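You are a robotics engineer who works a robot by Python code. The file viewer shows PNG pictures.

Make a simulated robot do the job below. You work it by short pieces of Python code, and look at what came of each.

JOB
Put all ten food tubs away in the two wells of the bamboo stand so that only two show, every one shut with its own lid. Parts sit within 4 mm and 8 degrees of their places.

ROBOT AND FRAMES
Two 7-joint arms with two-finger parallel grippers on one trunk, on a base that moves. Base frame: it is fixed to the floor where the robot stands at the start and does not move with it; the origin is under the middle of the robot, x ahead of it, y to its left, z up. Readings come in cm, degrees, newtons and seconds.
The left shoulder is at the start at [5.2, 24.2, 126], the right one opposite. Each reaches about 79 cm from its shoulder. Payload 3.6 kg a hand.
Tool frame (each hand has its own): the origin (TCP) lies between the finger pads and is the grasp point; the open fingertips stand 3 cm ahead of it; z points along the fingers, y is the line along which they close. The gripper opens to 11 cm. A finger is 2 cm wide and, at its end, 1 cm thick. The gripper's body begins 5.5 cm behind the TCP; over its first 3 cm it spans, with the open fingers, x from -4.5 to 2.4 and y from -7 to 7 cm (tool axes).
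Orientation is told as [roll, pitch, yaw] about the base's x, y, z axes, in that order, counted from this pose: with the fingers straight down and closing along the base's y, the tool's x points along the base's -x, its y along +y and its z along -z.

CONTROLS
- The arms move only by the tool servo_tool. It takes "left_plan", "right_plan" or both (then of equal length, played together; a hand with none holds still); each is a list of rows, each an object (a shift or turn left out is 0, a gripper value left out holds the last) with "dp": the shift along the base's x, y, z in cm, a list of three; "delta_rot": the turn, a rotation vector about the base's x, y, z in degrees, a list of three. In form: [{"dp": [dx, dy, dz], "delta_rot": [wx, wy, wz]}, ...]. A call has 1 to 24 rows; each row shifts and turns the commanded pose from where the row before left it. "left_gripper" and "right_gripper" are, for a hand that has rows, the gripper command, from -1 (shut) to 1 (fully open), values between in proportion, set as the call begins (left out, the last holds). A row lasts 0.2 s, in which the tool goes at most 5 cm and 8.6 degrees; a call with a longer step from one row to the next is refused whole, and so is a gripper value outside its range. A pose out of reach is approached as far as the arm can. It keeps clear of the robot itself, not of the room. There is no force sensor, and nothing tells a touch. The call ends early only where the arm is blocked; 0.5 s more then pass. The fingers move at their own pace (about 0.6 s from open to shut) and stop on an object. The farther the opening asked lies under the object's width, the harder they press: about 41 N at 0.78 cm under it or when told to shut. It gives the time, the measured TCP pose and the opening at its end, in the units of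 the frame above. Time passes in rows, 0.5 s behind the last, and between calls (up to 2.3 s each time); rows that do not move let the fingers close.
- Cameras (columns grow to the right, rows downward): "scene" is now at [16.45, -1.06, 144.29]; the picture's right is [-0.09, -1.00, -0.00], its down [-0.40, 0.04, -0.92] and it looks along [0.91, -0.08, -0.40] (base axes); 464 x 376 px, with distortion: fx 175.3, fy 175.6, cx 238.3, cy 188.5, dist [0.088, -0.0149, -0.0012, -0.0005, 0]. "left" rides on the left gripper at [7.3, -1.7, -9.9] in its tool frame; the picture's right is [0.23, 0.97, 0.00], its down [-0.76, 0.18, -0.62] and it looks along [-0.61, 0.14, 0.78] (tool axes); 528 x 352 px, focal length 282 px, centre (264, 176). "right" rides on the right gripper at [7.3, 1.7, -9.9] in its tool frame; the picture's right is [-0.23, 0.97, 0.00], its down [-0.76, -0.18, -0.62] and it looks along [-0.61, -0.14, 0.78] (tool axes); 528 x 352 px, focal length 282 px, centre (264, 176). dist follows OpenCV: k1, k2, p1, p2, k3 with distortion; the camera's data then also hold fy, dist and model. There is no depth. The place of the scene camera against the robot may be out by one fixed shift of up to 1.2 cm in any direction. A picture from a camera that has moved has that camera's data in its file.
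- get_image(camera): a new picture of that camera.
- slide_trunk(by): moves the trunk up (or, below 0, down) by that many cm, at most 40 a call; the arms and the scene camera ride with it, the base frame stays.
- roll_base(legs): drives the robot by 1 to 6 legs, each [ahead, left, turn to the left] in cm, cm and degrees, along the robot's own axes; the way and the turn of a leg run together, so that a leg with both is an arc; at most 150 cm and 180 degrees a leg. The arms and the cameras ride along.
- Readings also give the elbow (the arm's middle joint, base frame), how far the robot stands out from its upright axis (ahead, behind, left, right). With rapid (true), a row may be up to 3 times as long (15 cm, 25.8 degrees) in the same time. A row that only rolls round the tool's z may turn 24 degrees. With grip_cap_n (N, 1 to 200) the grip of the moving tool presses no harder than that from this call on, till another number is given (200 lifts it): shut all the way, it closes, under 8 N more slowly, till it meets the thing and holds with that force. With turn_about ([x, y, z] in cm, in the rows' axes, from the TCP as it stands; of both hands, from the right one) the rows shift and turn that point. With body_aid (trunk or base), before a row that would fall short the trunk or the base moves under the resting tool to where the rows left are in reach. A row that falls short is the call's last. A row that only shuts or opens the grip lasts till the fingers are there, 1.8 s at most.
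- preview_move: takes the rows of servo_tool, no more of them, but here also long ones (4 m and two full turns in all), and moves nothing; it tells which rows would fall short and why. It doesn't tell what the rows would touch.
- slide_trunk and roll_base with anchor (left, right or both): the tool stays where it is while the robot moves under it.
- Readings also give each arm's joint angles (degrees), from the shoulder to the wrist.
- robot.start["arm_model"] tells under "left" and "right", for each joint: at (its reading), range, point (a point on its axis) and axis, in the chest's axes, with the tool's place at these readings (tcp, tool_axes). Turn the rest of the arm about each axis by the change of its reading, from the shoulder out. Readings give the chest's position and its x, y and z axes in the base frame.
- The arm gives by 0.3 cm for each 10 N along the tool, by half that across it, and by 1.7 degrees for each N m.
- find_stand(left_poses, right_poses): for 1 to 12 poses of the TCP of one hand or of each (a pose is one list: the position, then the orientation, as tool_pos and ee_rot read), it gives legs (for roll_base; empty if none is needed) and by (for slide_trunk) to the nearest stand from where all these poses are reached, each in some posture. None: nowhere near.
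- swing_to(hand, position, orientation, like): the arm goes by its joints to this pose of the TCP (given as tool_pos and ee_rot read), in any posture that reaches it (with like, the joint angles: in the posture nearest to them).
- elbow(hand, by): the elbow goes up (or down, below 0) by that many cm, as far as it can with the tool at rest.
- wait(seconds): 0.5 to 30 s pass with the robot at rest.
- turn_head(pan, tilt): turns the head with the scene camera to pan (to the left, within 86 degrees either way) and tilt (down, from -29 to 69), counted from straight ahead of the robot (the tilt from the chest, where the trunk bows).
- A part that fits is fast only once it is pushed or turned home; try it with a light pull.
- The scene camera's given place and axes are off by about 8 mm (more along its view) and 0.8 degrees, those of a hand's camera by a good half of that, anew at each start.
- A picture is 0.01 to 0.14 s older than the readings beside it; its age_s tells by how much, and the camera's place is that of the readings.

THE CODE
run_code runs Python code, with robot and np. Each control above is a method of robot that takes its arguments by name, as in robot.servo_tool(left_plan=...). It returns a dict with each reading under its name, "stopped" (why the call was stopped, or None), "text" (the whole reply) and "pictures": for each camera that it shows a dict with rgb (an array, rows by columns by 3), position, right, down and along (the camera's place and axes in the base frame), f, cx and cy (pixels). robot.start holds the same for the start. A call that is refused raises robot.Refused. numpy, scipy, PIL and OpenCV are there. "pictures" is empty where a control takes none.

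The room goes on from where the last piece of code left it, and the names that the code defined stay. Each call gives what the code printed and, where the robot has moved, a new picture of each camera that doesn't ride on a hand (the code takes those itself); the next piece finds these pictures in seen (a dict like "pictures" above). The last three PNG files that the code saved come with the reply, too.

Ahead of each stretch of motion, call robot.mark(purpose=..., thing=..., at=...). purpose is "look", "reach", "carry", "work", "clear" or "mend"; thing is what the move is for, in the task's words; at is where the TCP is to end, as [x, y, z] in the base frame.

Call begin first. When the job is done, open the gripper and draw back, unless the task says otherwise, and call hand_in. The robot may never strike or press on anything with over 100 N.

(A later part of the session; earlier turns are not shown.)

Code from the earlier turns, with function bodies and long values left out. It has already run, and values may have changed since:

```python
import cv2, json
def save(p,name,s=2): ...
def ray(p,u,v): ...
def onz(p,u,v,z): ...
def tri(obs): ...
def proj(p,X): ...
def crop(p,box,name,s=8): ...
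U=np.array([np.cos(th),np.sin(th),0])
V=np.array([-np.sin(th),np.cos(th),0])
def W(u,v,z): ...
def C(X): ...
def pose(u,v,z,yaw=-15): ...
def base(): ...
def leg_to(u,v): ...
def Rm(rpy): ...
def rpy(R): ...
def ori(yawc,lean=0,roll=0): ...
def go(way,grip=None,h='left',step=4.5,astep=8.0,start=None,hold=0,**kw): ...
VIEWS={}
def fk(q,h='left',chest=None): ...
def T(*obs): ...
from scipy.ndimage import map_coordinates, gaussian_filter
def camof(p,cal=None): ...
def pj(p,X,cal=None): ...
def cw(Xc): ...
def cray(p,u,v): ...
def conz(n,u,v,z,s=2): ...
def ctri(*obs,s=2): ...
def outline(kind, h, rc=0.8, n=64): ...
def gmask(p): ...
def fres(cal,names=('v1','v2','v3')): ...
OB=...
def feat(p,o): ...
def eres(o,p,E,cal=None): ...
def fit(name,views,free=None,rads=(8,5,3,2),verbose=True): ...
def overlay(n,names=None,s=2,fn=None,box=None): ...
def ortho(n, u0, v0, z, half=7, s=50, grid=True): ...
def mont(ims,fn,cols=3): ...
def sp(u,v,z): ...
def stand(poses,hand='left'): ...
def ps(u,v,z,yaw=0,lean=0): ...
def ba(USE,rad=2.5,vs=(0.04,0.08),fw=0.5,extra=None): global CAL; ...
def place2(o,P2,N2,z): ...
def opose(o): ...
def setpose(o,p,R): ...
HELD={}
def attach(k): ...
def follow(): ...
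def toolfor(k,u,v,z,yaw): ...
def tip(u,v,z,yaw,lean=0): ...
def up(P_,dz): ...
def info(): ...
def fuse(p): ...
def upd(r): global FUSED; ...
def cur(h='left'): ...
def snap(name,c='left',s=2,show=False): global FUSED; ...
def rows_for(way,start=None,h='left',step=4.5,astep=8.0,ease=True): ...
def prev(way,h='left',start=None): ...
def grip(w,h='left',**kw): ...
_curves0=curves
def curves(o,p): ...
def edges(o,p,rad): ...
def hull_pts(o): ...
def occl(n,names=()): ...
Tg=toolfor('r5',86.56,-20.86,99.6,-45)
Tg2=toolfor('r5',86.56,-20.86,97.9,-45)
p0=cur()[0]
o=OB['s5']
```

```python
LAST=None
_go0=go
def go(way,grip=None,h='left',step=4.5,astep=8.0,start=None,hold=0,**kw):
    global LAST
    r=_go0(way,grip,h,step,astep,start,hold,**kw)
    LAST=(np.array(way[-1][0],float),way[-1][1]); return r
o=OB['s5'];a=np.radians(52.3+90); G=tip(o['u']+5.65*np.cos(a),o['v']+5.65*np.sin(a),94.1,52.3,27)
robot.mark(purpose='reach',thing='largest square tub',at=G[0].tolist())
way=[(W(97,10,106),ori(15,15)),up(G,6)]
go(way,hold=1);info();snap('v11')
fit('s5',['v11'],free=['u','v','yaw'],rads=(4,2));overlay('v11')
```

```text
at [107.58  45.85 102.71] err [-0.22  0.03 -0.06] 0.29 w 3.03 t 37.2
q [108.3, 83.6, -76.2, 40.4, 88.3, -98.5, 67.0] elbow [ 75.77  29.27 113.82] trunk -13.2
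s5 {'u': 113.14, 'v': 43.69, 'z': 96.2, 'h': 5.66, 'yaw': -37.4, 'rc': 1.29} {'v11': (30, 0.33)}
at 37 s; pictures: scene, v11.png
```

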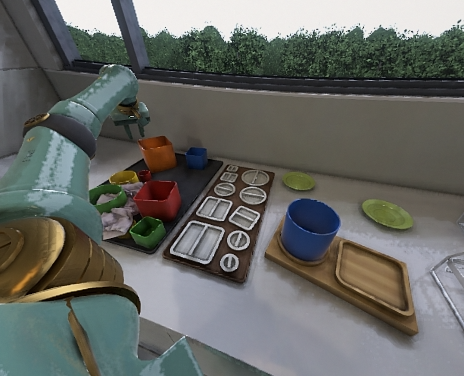

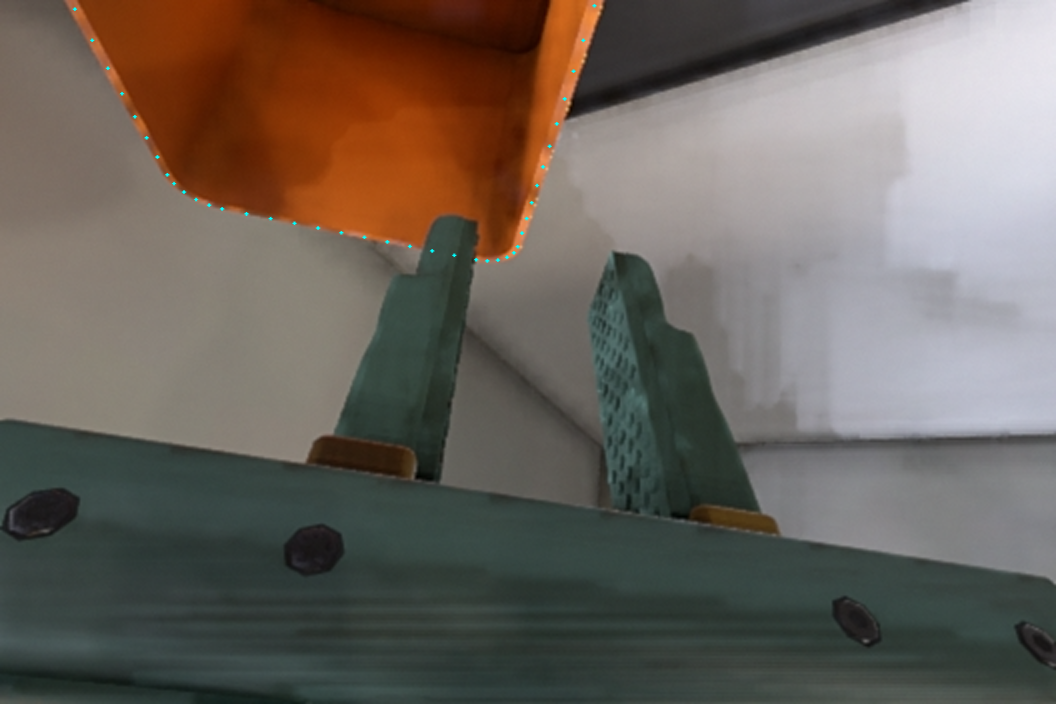

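```python
fit('s5',['v11'],free=['u','v','yaw','z'],rads=(3,2));fit('s5',['v4','v6c','v11'],free=['u','v','yaw','z'],rads=(3,2))
o=OB['s5'];y=o['yaw']+90;a=np.radians(y+90); G=tip(o['u']+5.65*np.cos(a),o['v']+5.65*np.sin(a),94.1,y,27)
go([G],step=3,hold=1);grip(0);snap('v12');print(attach('s5'))
fit('s5',['v12'],free=['u','v','yaw'],rads=(5,3,2));print(attach('s5'))
robot.mark(purpose='carry',thing='largest square tub',at=W(83,-29.5,99).tolist())
go([up(cur(),8)],step=3,hold=1);snap('v13');info()
print(np.abs(VIEWS['v13']['rgb'].astype(int)-VIEWS['v12']['rgb']).mean())
fit('s5',['v13'],free=['u','v','yaw','z','tu','tv'],rads=(4,2,2));overlay('v12',['s5']);overlay('v13',['s5'])
```

```text
s5 {'u': 113.19, 'v': 43.73, 'z': 96.16, 'h': 5.66, 'yaw': -37.55, 'rc': 1.29} {'v11': (31, 0.18)}
s5 {'u': 113.17, 'v': 43.66, 'z': 96.14, 'h': 5.66, 'yaw': -36.96, 'rc': 1.29} {'v4': (24, 0.37), 'v6c': (14, 0.5), 'v11': (29, 0.28)}
at [108.01  45.83  96.66] err [ 0.17 -0.14 -0.11] 0.37 w 3.03 t 38.5
grip 0.18 [108.02  45.8   96.63] [0.0, -27.2, 38.2]
[-0.95 -5.45  1.07]
s5 {'u': 113.37, 'v': 43.62, 'z': 96.14, 'h': 5.66, 'yaw': -37.18, 'rc': 1.29} {'v12': (19, 0.12)}
[-1.03 -5.63  1.12]
at [107.88  45.94 104.94] err [-0.13  0.09  0.28] 0.21 w 0.18 t 41.2
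q [110.5, 80.6, -70.9, 36.2, 84.1, -102.3, 66.1] elbow [ 76.82  28.26 114.53] trunk -13.2
28.613458806818183
s5 {'u': 113.16, 'v': 43.66, 'z': 104.43, 'h': 5.66, 'yaw': -36.98, 'rc': 1.29, 'tu': 0.02, 'tv': 0.07} {'v13': (29, 0.08)}
at 41 s; pictures: scene, v12.png, v13.png
```

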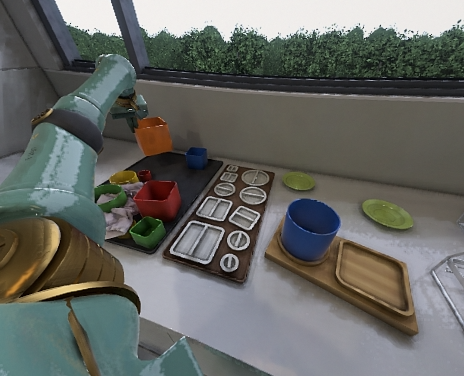

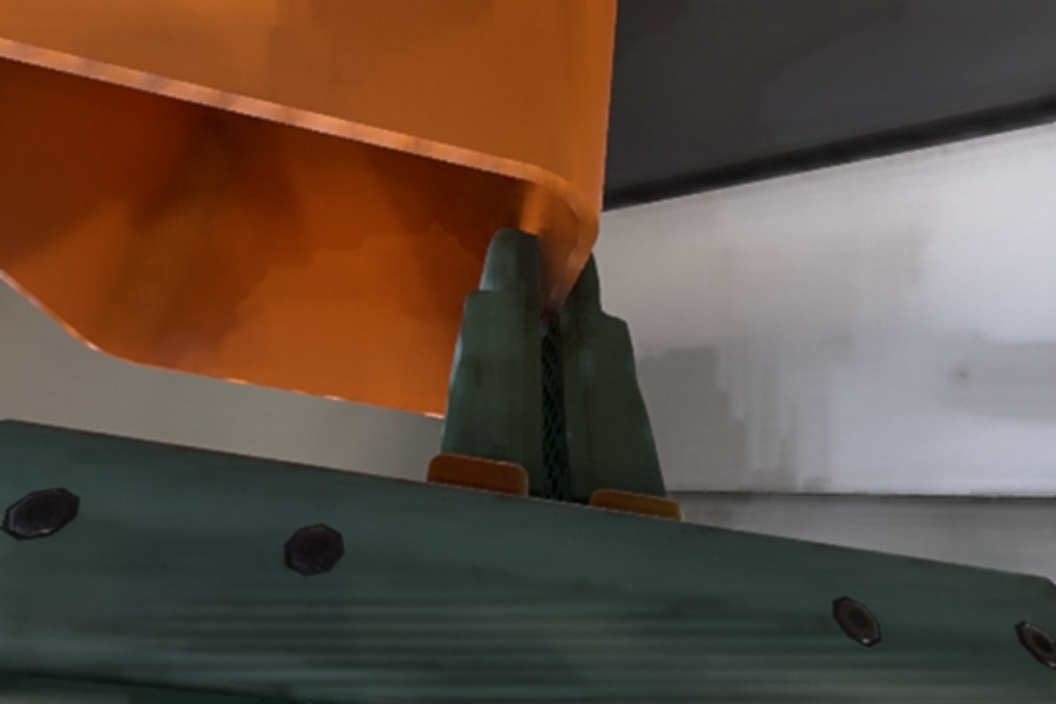

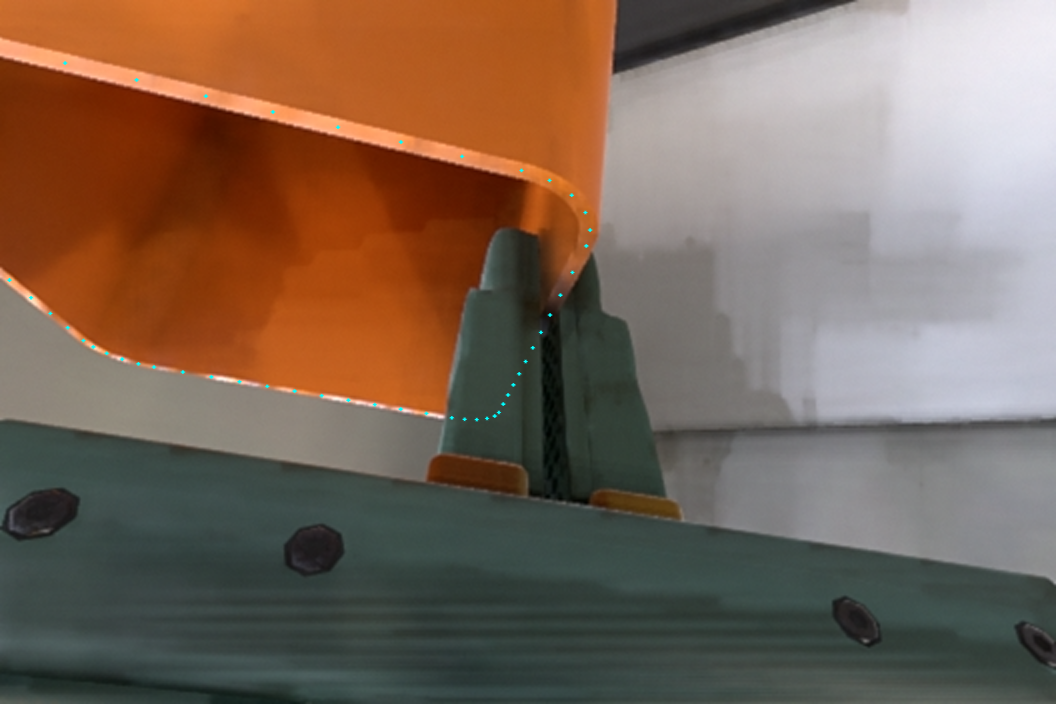

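```python
attach('s5');wS=OB['wS'];yw=wS['yaw']-90
way=[toolfor('s5',101,14,109,-62),toolfor('s5',90,-8,111.5,-84),toolfor('s5',84.5,-28,111.7,-100),toolfor('s5',wS['u'],wS['v'],110.7,yw),toolfor('s5',wS['u'],wS['v'],108,yw)]
print(prev(way))
go(way,hold=0)
Tg=toolfor('s5',wS['u'],wS['v'],100.1,yw);go([Tg],step=3,hold=1);snap('v14');info()
fit('s5',['v14'],free=['u','v','yaw','z','tu','tv'],rads=(4,2,2));overlay('v14',['s5','wS','r5'])
upd(robot.turn_head(pan=15,tilt=42))
Sx=snap('s4v','scene');crop(Sx,(190,110,390,290),'a.png',6)
```

```text
every row is in reach
at [ 83.26 -29.62 108.37] err [ 0.21  0.05 -0.1 ] 0.29 w 0.18 t 45.9
at [ 82.93 -29.6  100.47] err [-0.13  0.08 -0.1 ] 0.31 w 0.18 t 47.4
q [110.2, 23.2, -89.6, 110.3, 112.9, -119.8, 143.3] elbow [ 85.21  -0.82 116.66] trunk -13.3
s5 {'u': 83.06, 'v': -35.47, 'z': 100.02, 'h': 5.66, 'yaw': -103.38, 'rc': 1.29, 'tu': 0.01, 'tv': 0.12} {'v14': (30, 0.12)}
at 49 s; pictures: scene, v14.png, a.png
```

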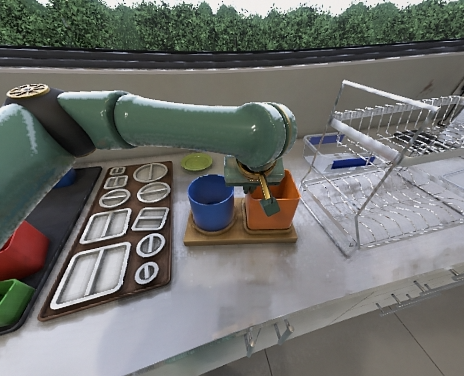

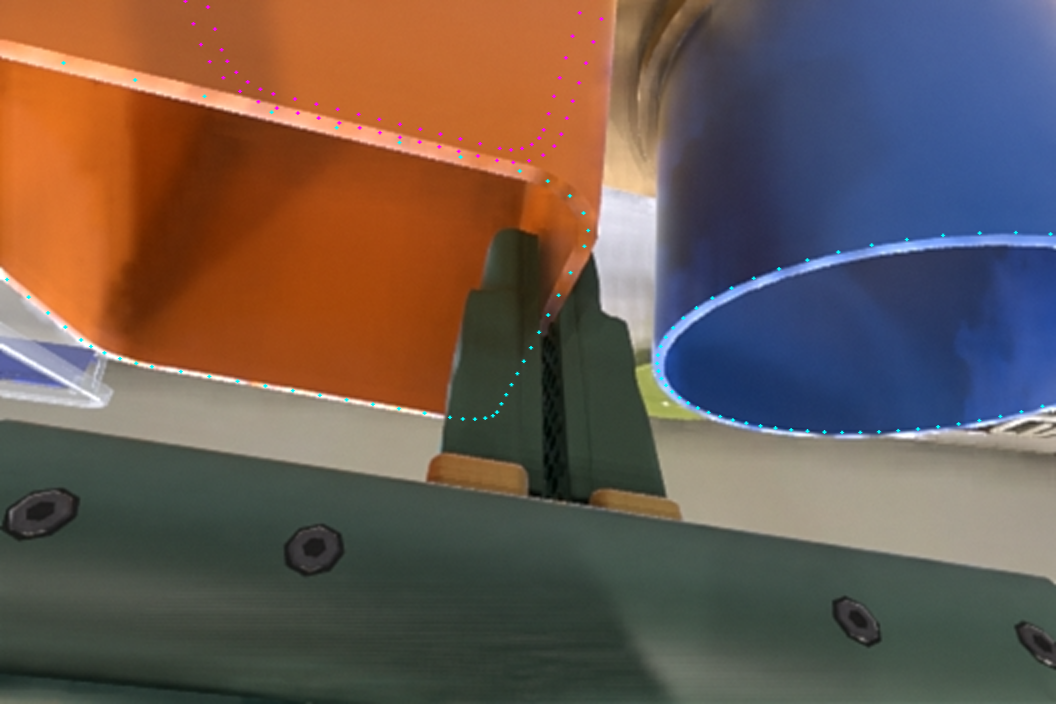

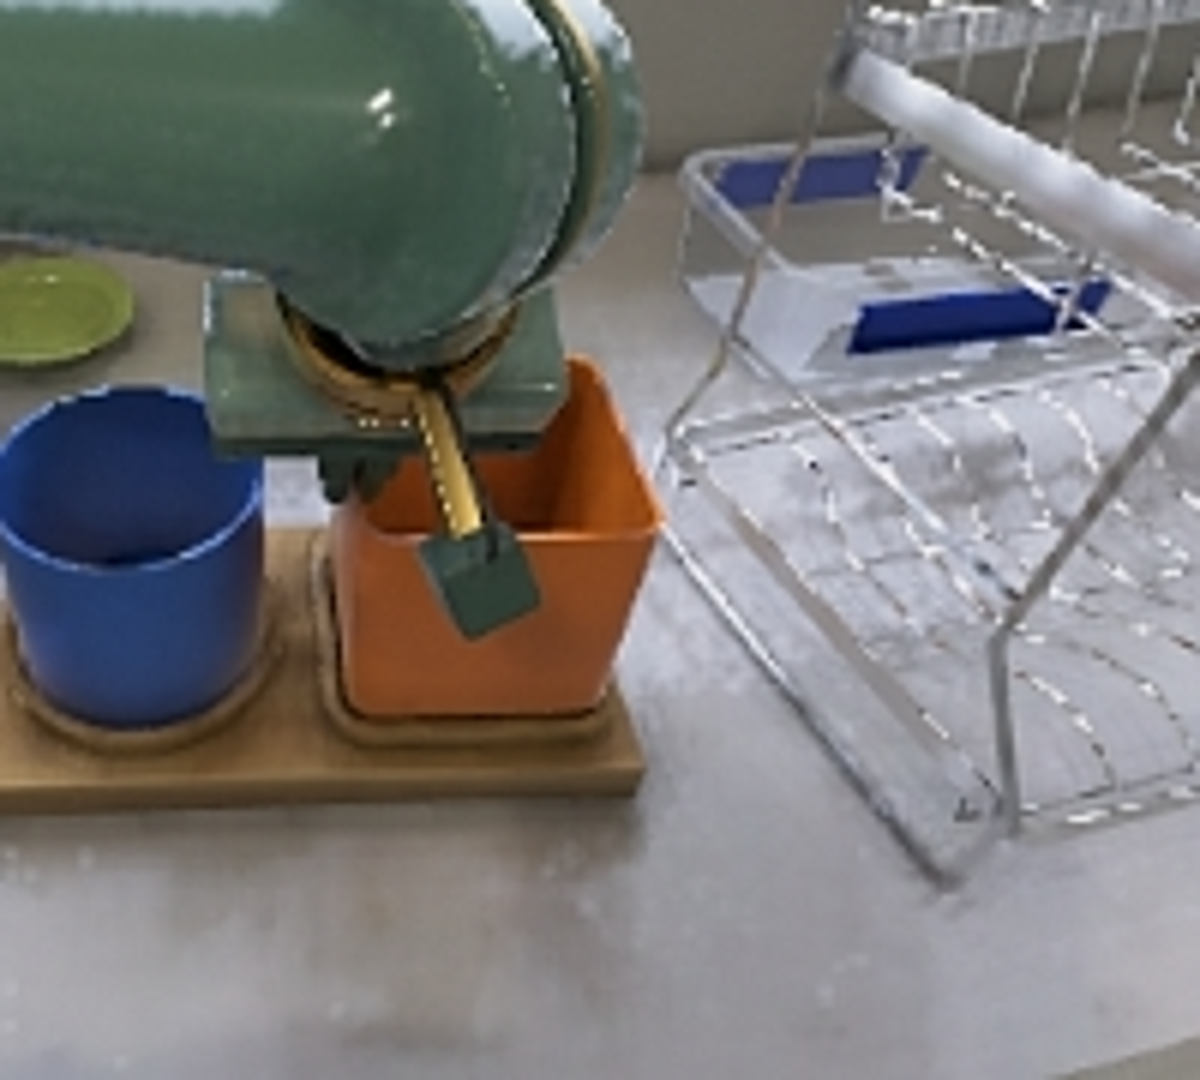

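```python
OB['t']=dict(OB['r5']);occl('v14',['s5']);fit('t',['v14'],free=['u','v','z'],rads=(5,3,2));d=np.array([OB['t'][k]-OB['r5'][k] for k in 'uvz']);print(d);OB.pop('t')
attach('s5')
tu_,tv_=wS['u']+0.5*d[0],wS['v']+0.5*d[1]
Tg=toolfor('s5',tu_,tv_,99.6,yw);Tg2=toolfor('s5',tu_,tv_,98.1,yw)
go([(*Tg,1.0),(*Tg2,0.7)],hold=1);snap('v15');print(C(cur()[0]-Tg2[0]))
fit('s5',['v15'],free=['u','v','z','tu','tv','yaw'],rads=(4,2,2))
OB['t']=dict(OB['r5']);occl('v15',['s5']);fit('t',['v15'],free=['u','v','z'],rads=(5,3,2));OB.pop('t')
Sx=snap('s4v','scene');crop(Sx,(190,150,330,260),'a.png',7)
```

```text
t {'u': 86.71, 'v': -20.9, 'z': 98.48, 'h': 5.64, 'tu': 0.01, 'tv': 0.02, 'yaw': -45.09, 'H': 10.63} {'v14': (32, 0.14)}
[0.05 0.03 0.11]
at [ 83.1  -29.69  98.82] err [ 0.09 -0.12  0.26] 0.4 w 0.18 t 50.0
[ 0.08 -0.07  0.28]
s5 {'u': 83.27, 'v': -35.48, 'z': 98.34, 'h': 5.66, 'yaw': -103.7, 'rc': 1.29, 'tu': -0.63, 'tv': -0.52} {'v15': (30, 0.13)}
t {'u': 86.7, 'v': -20.92, 'z': 98.48, 'h': 5.64, 'tu': 0.01, 'tv': 0.02, 'yaw': -45.09, 'H': 10.63} {'v15': (30, 0.09)}
at 50 s; pictures: scene, a.png
```

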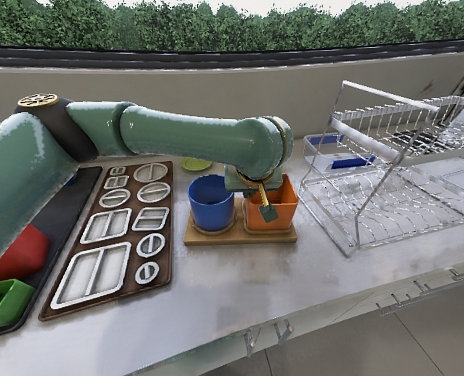

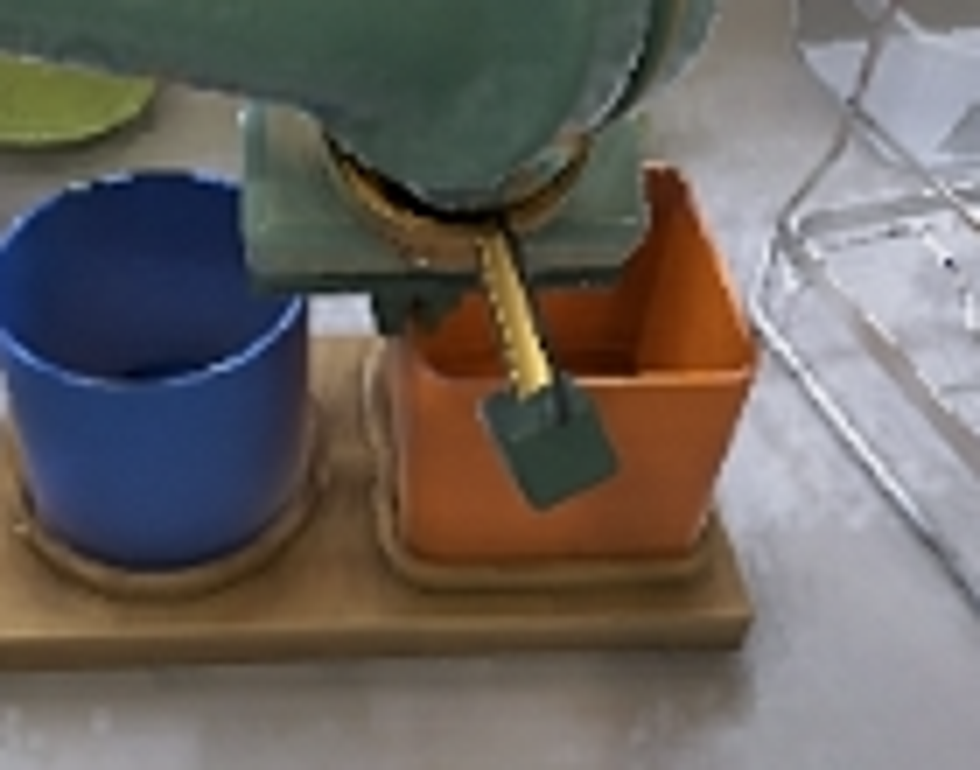

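```python
robot.mark(purpose='clear',thing='largest square tub',at=W(82,-29.5,106).tolist())
upd(robot.servo_tool(left_plan=[{'dp':[0,0,0.25]}]));grip(2.0);HELD.clear()
go([up(cur(),7)],step=3.5);snap('v16')
OB['s5'].update(tu=0,tv=0);fit('s5',['v16'],free=['u','v','z','yaw'],rads=(4,2,2));fit('r5',['v16'],free=['u','v','z'],rads=(4,2,2))
o=OB['s3'];G=tip(o['u'],o['v'],89.8,o['yaw'],26)
way=[(W(97,0,106),ori(0,26)),up(G,7)]
print(prev(way+[G]))
robot.mark(purpose='reach',thing='middle square tub',at=G[0].tolist())
upd(robot.turn_head(pan=45,tilt=38))
go(way,grip=10.4,hold=1);info();snap('v17');fit('s3',['v17'],free=['u','v','yaw'],rads=(4,2,2));overlay('v17')
```

```text
grip 1.98 [ 83.03 -29.82  98.88] [0.0, -27.5, -28.1]
at [ 83.05 -29.77 105.93] err [0.03 0.05 0.05] 0.0 w 1.98 t 52.5
s5 {'u': 83.27, 'v': -35.55, 'z': 98.37, 'h': 5.66, 'yaw': -103.0, 'rc': 1.29, 'tu': 0, 'tv': 0} {'v16': (34, 0.11)}
r5 {'u': 86.83, 'v': -20.94, 'z': 98.47, 'h': 5.64, 'tu': 0.01, 'tv': 0.02, 'yaw': -45.09, 'H': 10.63} {'v16': (50, 0.12)}
every row is in reach
at [117.1   27.13  99.61] err [-0.02  0.02  0.11] 0.47 w 10.42 t 57.7
q [102.0, 71.9, -77.7, 44.8, 101.6, -87.3, 37.5] elbow [ 80.32  24.32 112.83] trunk -13.4
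s3 {'u': 118.79, 'v': 27.39, 'z': 92.19, 'h': 3.85, 'yaw': 9.09, 'rc': 1.07} {'v17': (46, 0.17)}
at 58 s; pictures: scene, v17.png
```

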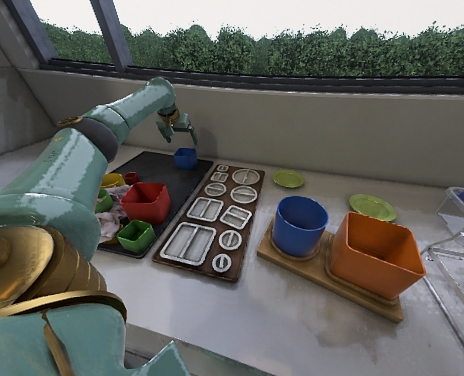

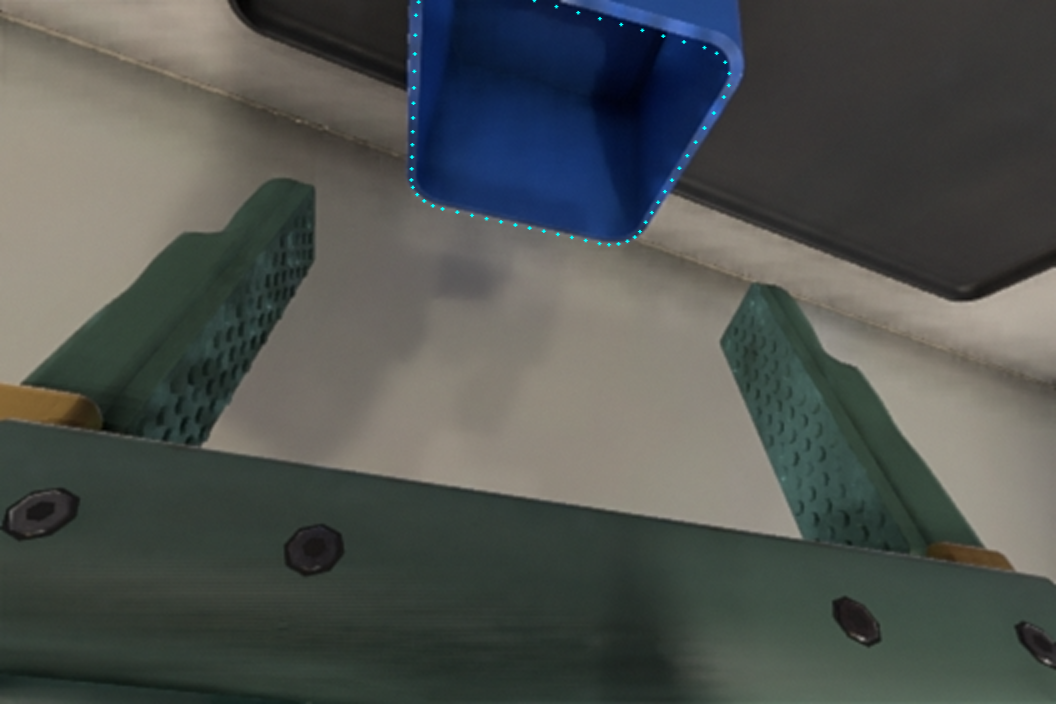

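```python
def coarse(name,n,rng=0.6,st=0.06,yaws=(0,)):
    o=OB[name];p=VIEWS[n];feat(p,o)
    if 'gx' not in p:
        a=gaussian_filter(p['rgb'].astype(np.float32),(0.8,0.8,0)); p['gy'],p['gx']=np.gradient(a,axis=(0,1))
    best=(-1,)
    for dy in yaws:
        oo=dict(o); 
        if dy: oo['yaw']=o['yaw']+dy
        cs=_curves0(oo,p)
        if o['type']=='tub': X,N,_=cs[0]; X,N=np.vstack([X-0.15*N,X+0.15*N]),np.vstack([N,N])
        else: X,N=np.vstack([c[0] for c in cs]),np.vstack([c[1] for c in cs])
        q=pj(p,X);t=pj(p,X+0.05*np.cross([0,0,1],N))-q;nn=np.stack([t[:,1],-t[:,0]],1);nn/=np.linalg.norm(nn,axis=1)[:,None]
        Ju=(pj(p,X+0.1*U)-q)*10;Jv=(pj(p,X+0.1*V)-q)*10
        for du in np.arange(-rng,rng+1e-6,st):
            for dv in np.arange(-rng,rng+1e-6,st):
                s=q+du*Ju+dv*Jv; i=np.floor(s).astype(int); ok=(i[:,0]>=0)&(i[:,0]<528)&(i[:,1]>=0)&(i[:,1]<352)
                i=i[ok];m=p['mask'][i[:,1],i[:,0]]==0;i=i[m];k=nn[ok][m]
                if len(i)<10: continue
                g=np.linalg.norm(p['gx'][i[:,1],i[:,0]]*k[:,:1]+p['gy'][i[:,1],i[:,0]]*k[:,1:],axis=1)
                sc=np.sqrt(g).sum()/(len(i)+5)
                if sc>best[0]: best=(sc,du,dv,dy)
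    o['u']+=float(best[1]);o['v']+=float(best[2])
    if best[3]: o['yaw']+=best[3]
def loc(name,n,free=('u','v','yaw'),rng=0.6,yaws=(0,),occ=None):
    if occ is not None: occl(n,occ)
    o=OB[name];a=np.array([o['u'],o['v'],o['z']])
    if o['kind']=='R': free=[f for f in free if f!='yaw'];yaws=(0,)
    if rng: coarse(name,n,rng,yaws=yaws)
    fit(name,[n],free=list(free),rads=(2.5,2,2),verbose=False)
    E=edges(o,VIEWS[n],2)
    print(name,{k:round(v,2) for k,v in o.items() if k in('u','v','z','yaw','tu','tv')},'moved',np.array([o['u'],o['v'],o['z']])-a,len(E),round(float(np.median(np.abs(eres(o,VIEWS[n],E)))),2) if len(E) else None)
loc('s3','v17')
o=OB['s3'];G=tip(o['u'],o['v'],89.8,o['yaw'],26)
go([G],step=3,hold=1);grip(0,grip_cap_n=20);snap('v18');loc('s3','v18');attach('s3')
Tg=toolfor('s3',105,23,92.15,o['yaw'])
robot.mark(purpose='carry',thing='middle square tub',at=Tg[0].tolist())
go([(*up(cur(),1.5),2),(*up(Tg,1.5),3.5),(*Tg,1.0)],hold=1);snap('v19');loc('s3','v19',free=('u','v','z','yaw'));overlay('v19');info()
```

```text
s3 {'u': 118.5, 'v': 27.35, 'z': 92.19, 'yaw': 9.02} moved [-0.29 -0.05  0.  ] 37 0.12
at [117.22  26.97  92.39] err [ 0.02 -0.17 -0.11] 0.38 w 10.42 t 59.1
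grip 7.87 [117.28  26.95  92.41] [0.2, -26.0, -5.9]
s3 {'u': 118.59, 'v': 27.21, 'z': 92.19, 'yaw': 9.36} moved [ 0.09 -0.13  0.  ] 26 0.17
at [103.55  22.86  92.37] err [-0.16  0.09  0.04] 0.05 w 7.87 t 62.9
s3 {'u': 104.79, 'v': 23.07, 'z': 92.19, 'yaw': 9.21, 'tu': -0.04, 'tv': -0.03} moved [-0.05 -0.01  0.04] 38 0.12
q [85.8, 98.7, -81.2, 99.1, 93.6, -74.7, 66.4] elbow [ 69.43  33.59 113.15] trunk -13.4
at 63 s; pictures: scene, v19.png
```

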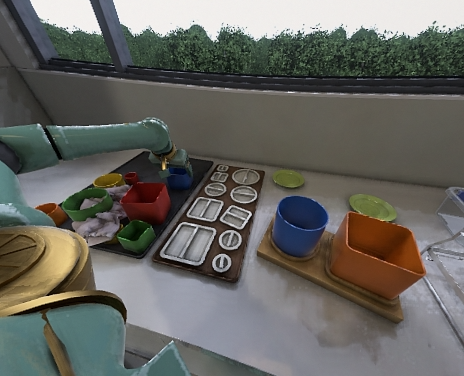

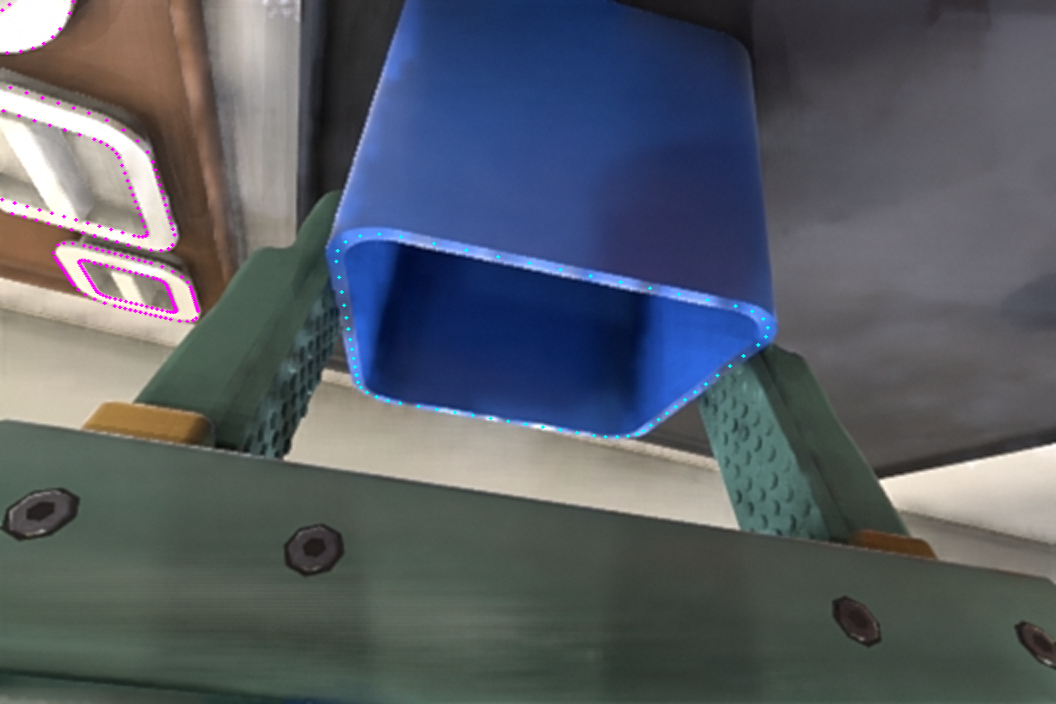

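```python
robot.mark(purpose='clear',thing='middle square tub',at=up(cur(),7)[0].tolist())
grip(9.6);HELD.clear()
OB['s1']=dict(type='tub',kind='S',u=76.6,v=28.4,z=88.2,h=2.05,yaw=19,rc=0.85,hf=2.2,H=2.7)
G=tip(76.6,28.4,96.5,109)
way=[up(cur(),6),tip(92,24,99,50,8),G]
print(prev(way))
go(way[:1],step=3.5);snap('v20');loc('s3','v20')
robot.mark(purpose='reach',thing='smallest square tub',at=tip(76.6,28.4,86.7,109)[0].tolist())
go(way[1:],grip=5.8,hold=1);info();snap('v21');overlay('v21',s=3)
```

```text
grip 9.61 [103.55  22.81  92.39] [0.2, -26.0, -5.9]
every row is in reach
at [103.6   22.94  98.42] err [0.06 0.13 0.03] 0.0 w 9.61 t 65.0
s3 {'u': 104.88, 'v': 23.03, 'z': 92.19, 'yaw': 9.29, 'tu': -0.04, 'tv': -0.03} moved [ 0.08 -0.03  0.  ] 59 0.36
at [76.62 28.4  99.43] err [ 0.02 -0.   -0.07] 0.41 w 5.77 t 68.3
q [83.4, 139.5, -72.8, 127.8, 136.1, -103.3, 161.3] elbow [ 48.55  35.68 120.13] trunk -13.2
at 68 s; pictures: scene, v21.png
```

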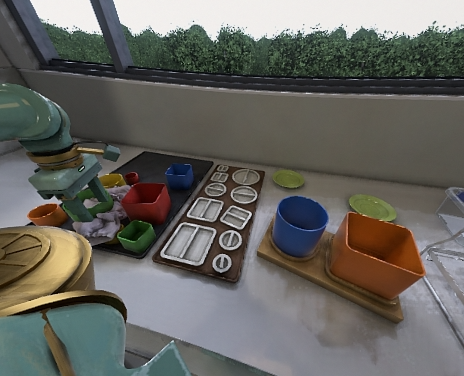

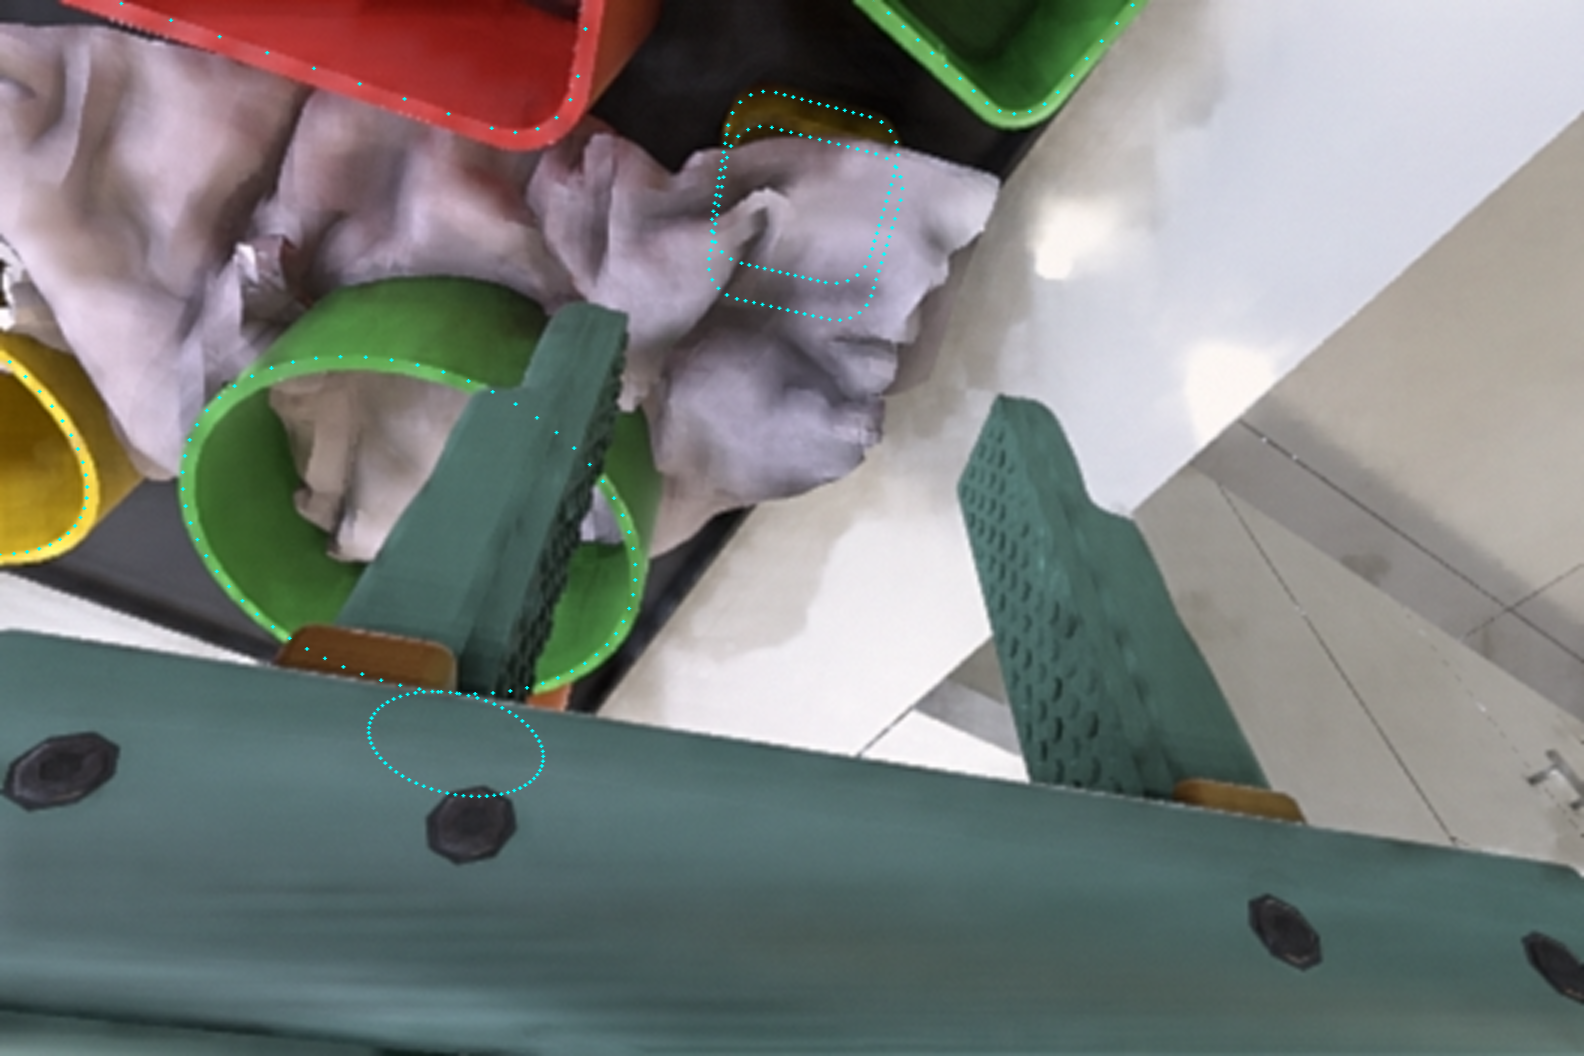

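```python
def zoomon(n,X,half=30,s=8,names=(),gamma=1.0):
    p=VIEWS[n];c=pj(p,X)[0];M=np.array([[s,0,-s*(c[0]-half)+s/2-.5],[0,s,-s*(c[1]-half)+s/2-.5]],float)
    im=cv2.warpAffine(p['rgb'],M,(2*half*s,2*half*s),flags=cv2.INTER_CUBIC)
    im=np.clip((im/255.)**gamma*255,0,255).astype(np.uint8)
    for k in names:
        for Xc,N,m in curves(OB[k],p):
            for q in (pj(p,Xc)-c+half)*s-.5:
                if abs(q).max()<9000: cv2.circle(im,(int(q[0]*16),int(q[1]*16)),22,(255,0,255) if OB[k]['type']=='lid' else (0,255,255),-1,cv2.LINE_AA,4)
    return im
mont([zoomon(n,W(77,27,87),36,7,['s1'],0.6) for n in['v21','v2','v1']],'a.png')
print(ctri(('v21',765*2/3,192*2/3),('v2',620+200/2,300/2)),ctri(('v21',998*2/3,180*2/3),('v2',620+188/2,82/2)))
for k in['s2','s4','r4']: OB['t']=dict(OB[k]);loc('t','v21')
OB.pop('t');
```

```text
(array([78.13, 27.45, 90.62]), [0.0, 0.0]) (array([73.92, 24.84, 89.46]), [0.05, 0.05])
t {'u': 76.98, 'v': 20.78, 'z': 90.19, 'yaw': -4.44} moved [-0.05  0.09  0.  ] 18 0.08
t {'u': 87.24, 'v': 24.21, 'z': 94.19, 'yaw': 13.76} moved [-0.07  0.09  0.  ] 15 0.08
t {'u': 81.0, 'v': 37.21, 'z': 94.19} moved [-0.08  0.09  0.  ] 35 0.1
at 68 s; pictures: a.png
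```

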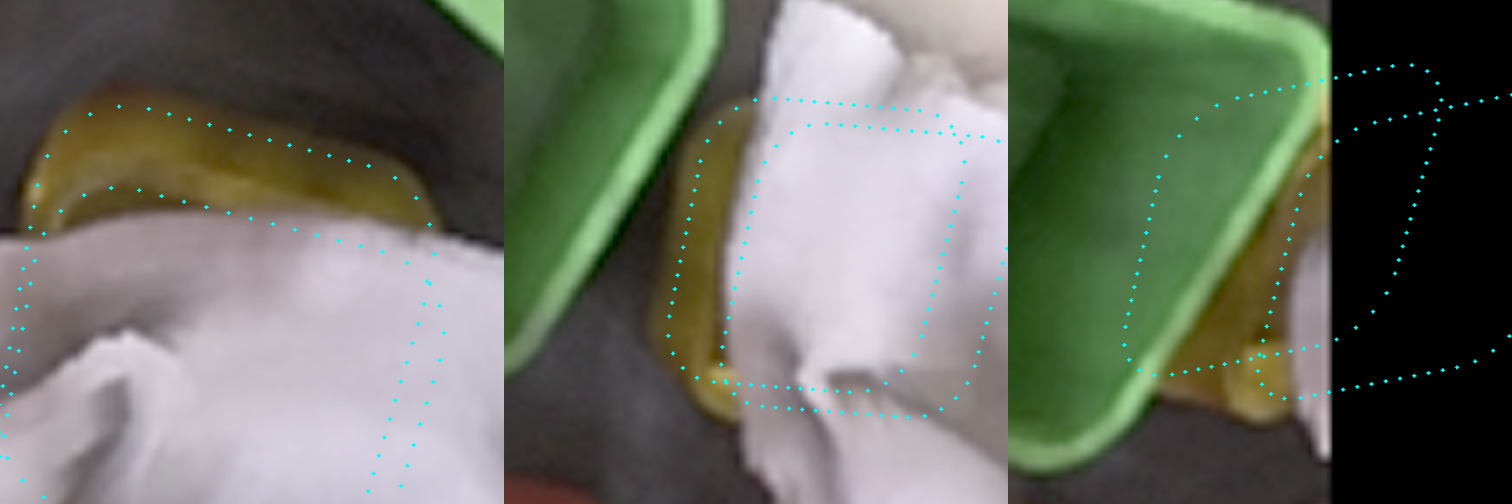

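```python
OB['s1'].update(u=76.83,v=28.25,yaw=20)
go([tip(76.83,28.25,91.0,109.5)],step=3)
for z in(89.6,88.2,86.7):
    G=tip(76.83,28.25,z,109.5); go([G],step=1.4,start=LAST)
    if cur()[0][2]-G[0][2]>0.35: print('held up');break
snap('v22');overlay('v22',['s1']);info()
```

```text
at [76.71 28.29 94.06] err [-0.12  0.04  0.06] 0.22 w 5.77 t 69.4
at [76.9  28.28 92.74] err [0.07 0.03 0.14] 0.22 w 5.77 t 70.3
at [76.81 28.3  91.37] err [-0.02  0.05  0.17] 0.22 w 5.77 t 71.2
at [76.75 28.21 89.8 ] err [-0.08 -0.04  0.1 ] 0.1 w 5.77 t 72.2
q [93.1, 135.2, -95.2, 128.1, 115.4, -92.1, 159.9] elbow [ 49.92  36.51 115.17] trunk -13.2
at 72 s; pictures: scene, v22.png
```

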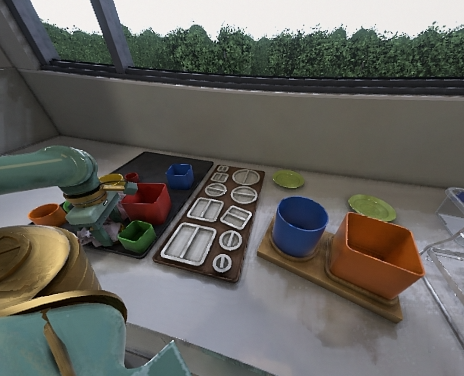

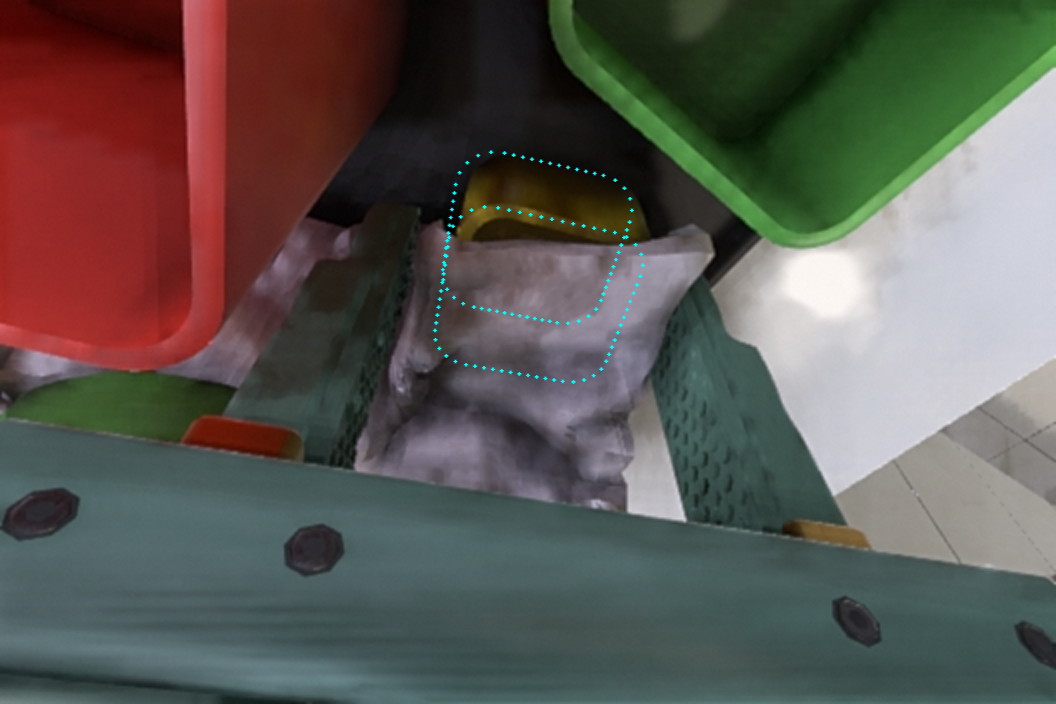

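```python
grip(0,grip_cap_n=15);OB['s1'].pop('hf');attach('s1')
robot.mark(purpose='carry',thing='smallest square tub',at=W(103,33,89.7).tolist())
go([up(cur(),4.5)],step=1.5);snap('v23');loc('s1','v23',yaws=(-4,-2,0,2,4));overlay('v23',['s1'])
```

```text
grip 4.92 [76.79 28.23 89.87] [-0.1, -0.1, 94.5]
at [76.83 28.35 94.33] err [ 0.04  0.12 -0.04] 0.36 w 4.91 t 75.2
s1 {'u': 76.61, 'v': 28.28, 'z': 92.61, 'yaw': 21.2, 'tu': -0.26, 'tv': 0.19} moved [-0.17  0.    0.  ] 38 0.38
at 75 s; pictures: scene, v23.png
```

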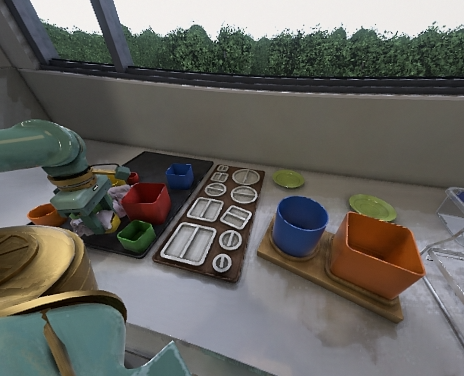

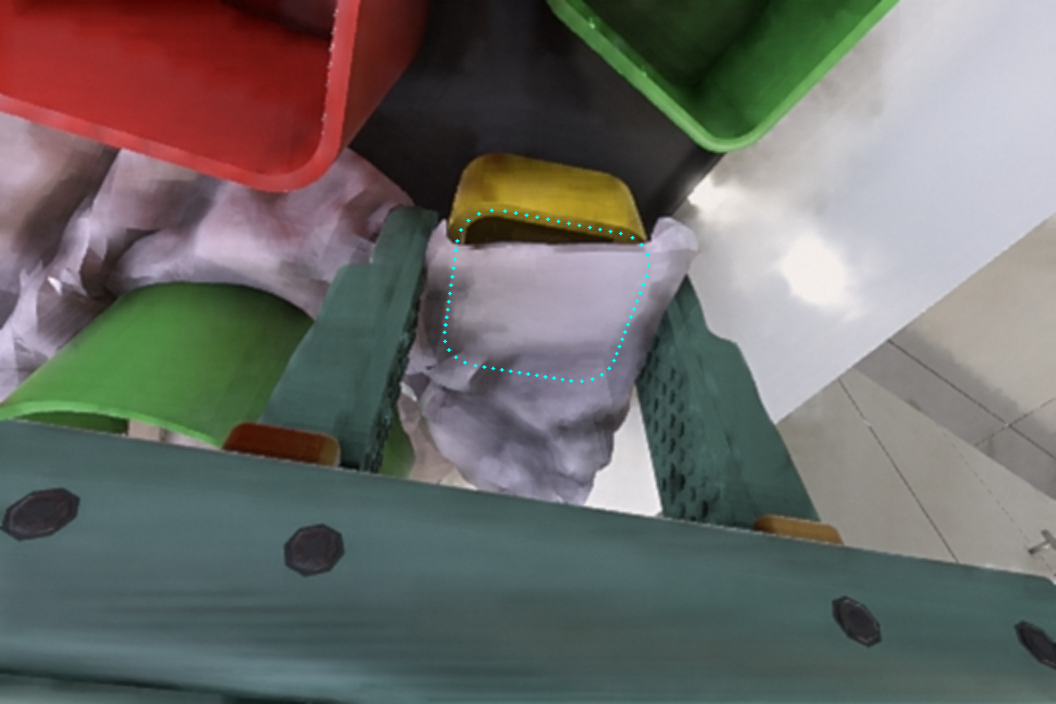

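```python
Sx=snap('s5v','scene');crop(Sx,(20,150,200,270),'a.png',7)
overlay('v23',['s1','r4','s4','s2','r3'],s=3)
```

```text
at 75 s; pictures: a.png, v23.png
```

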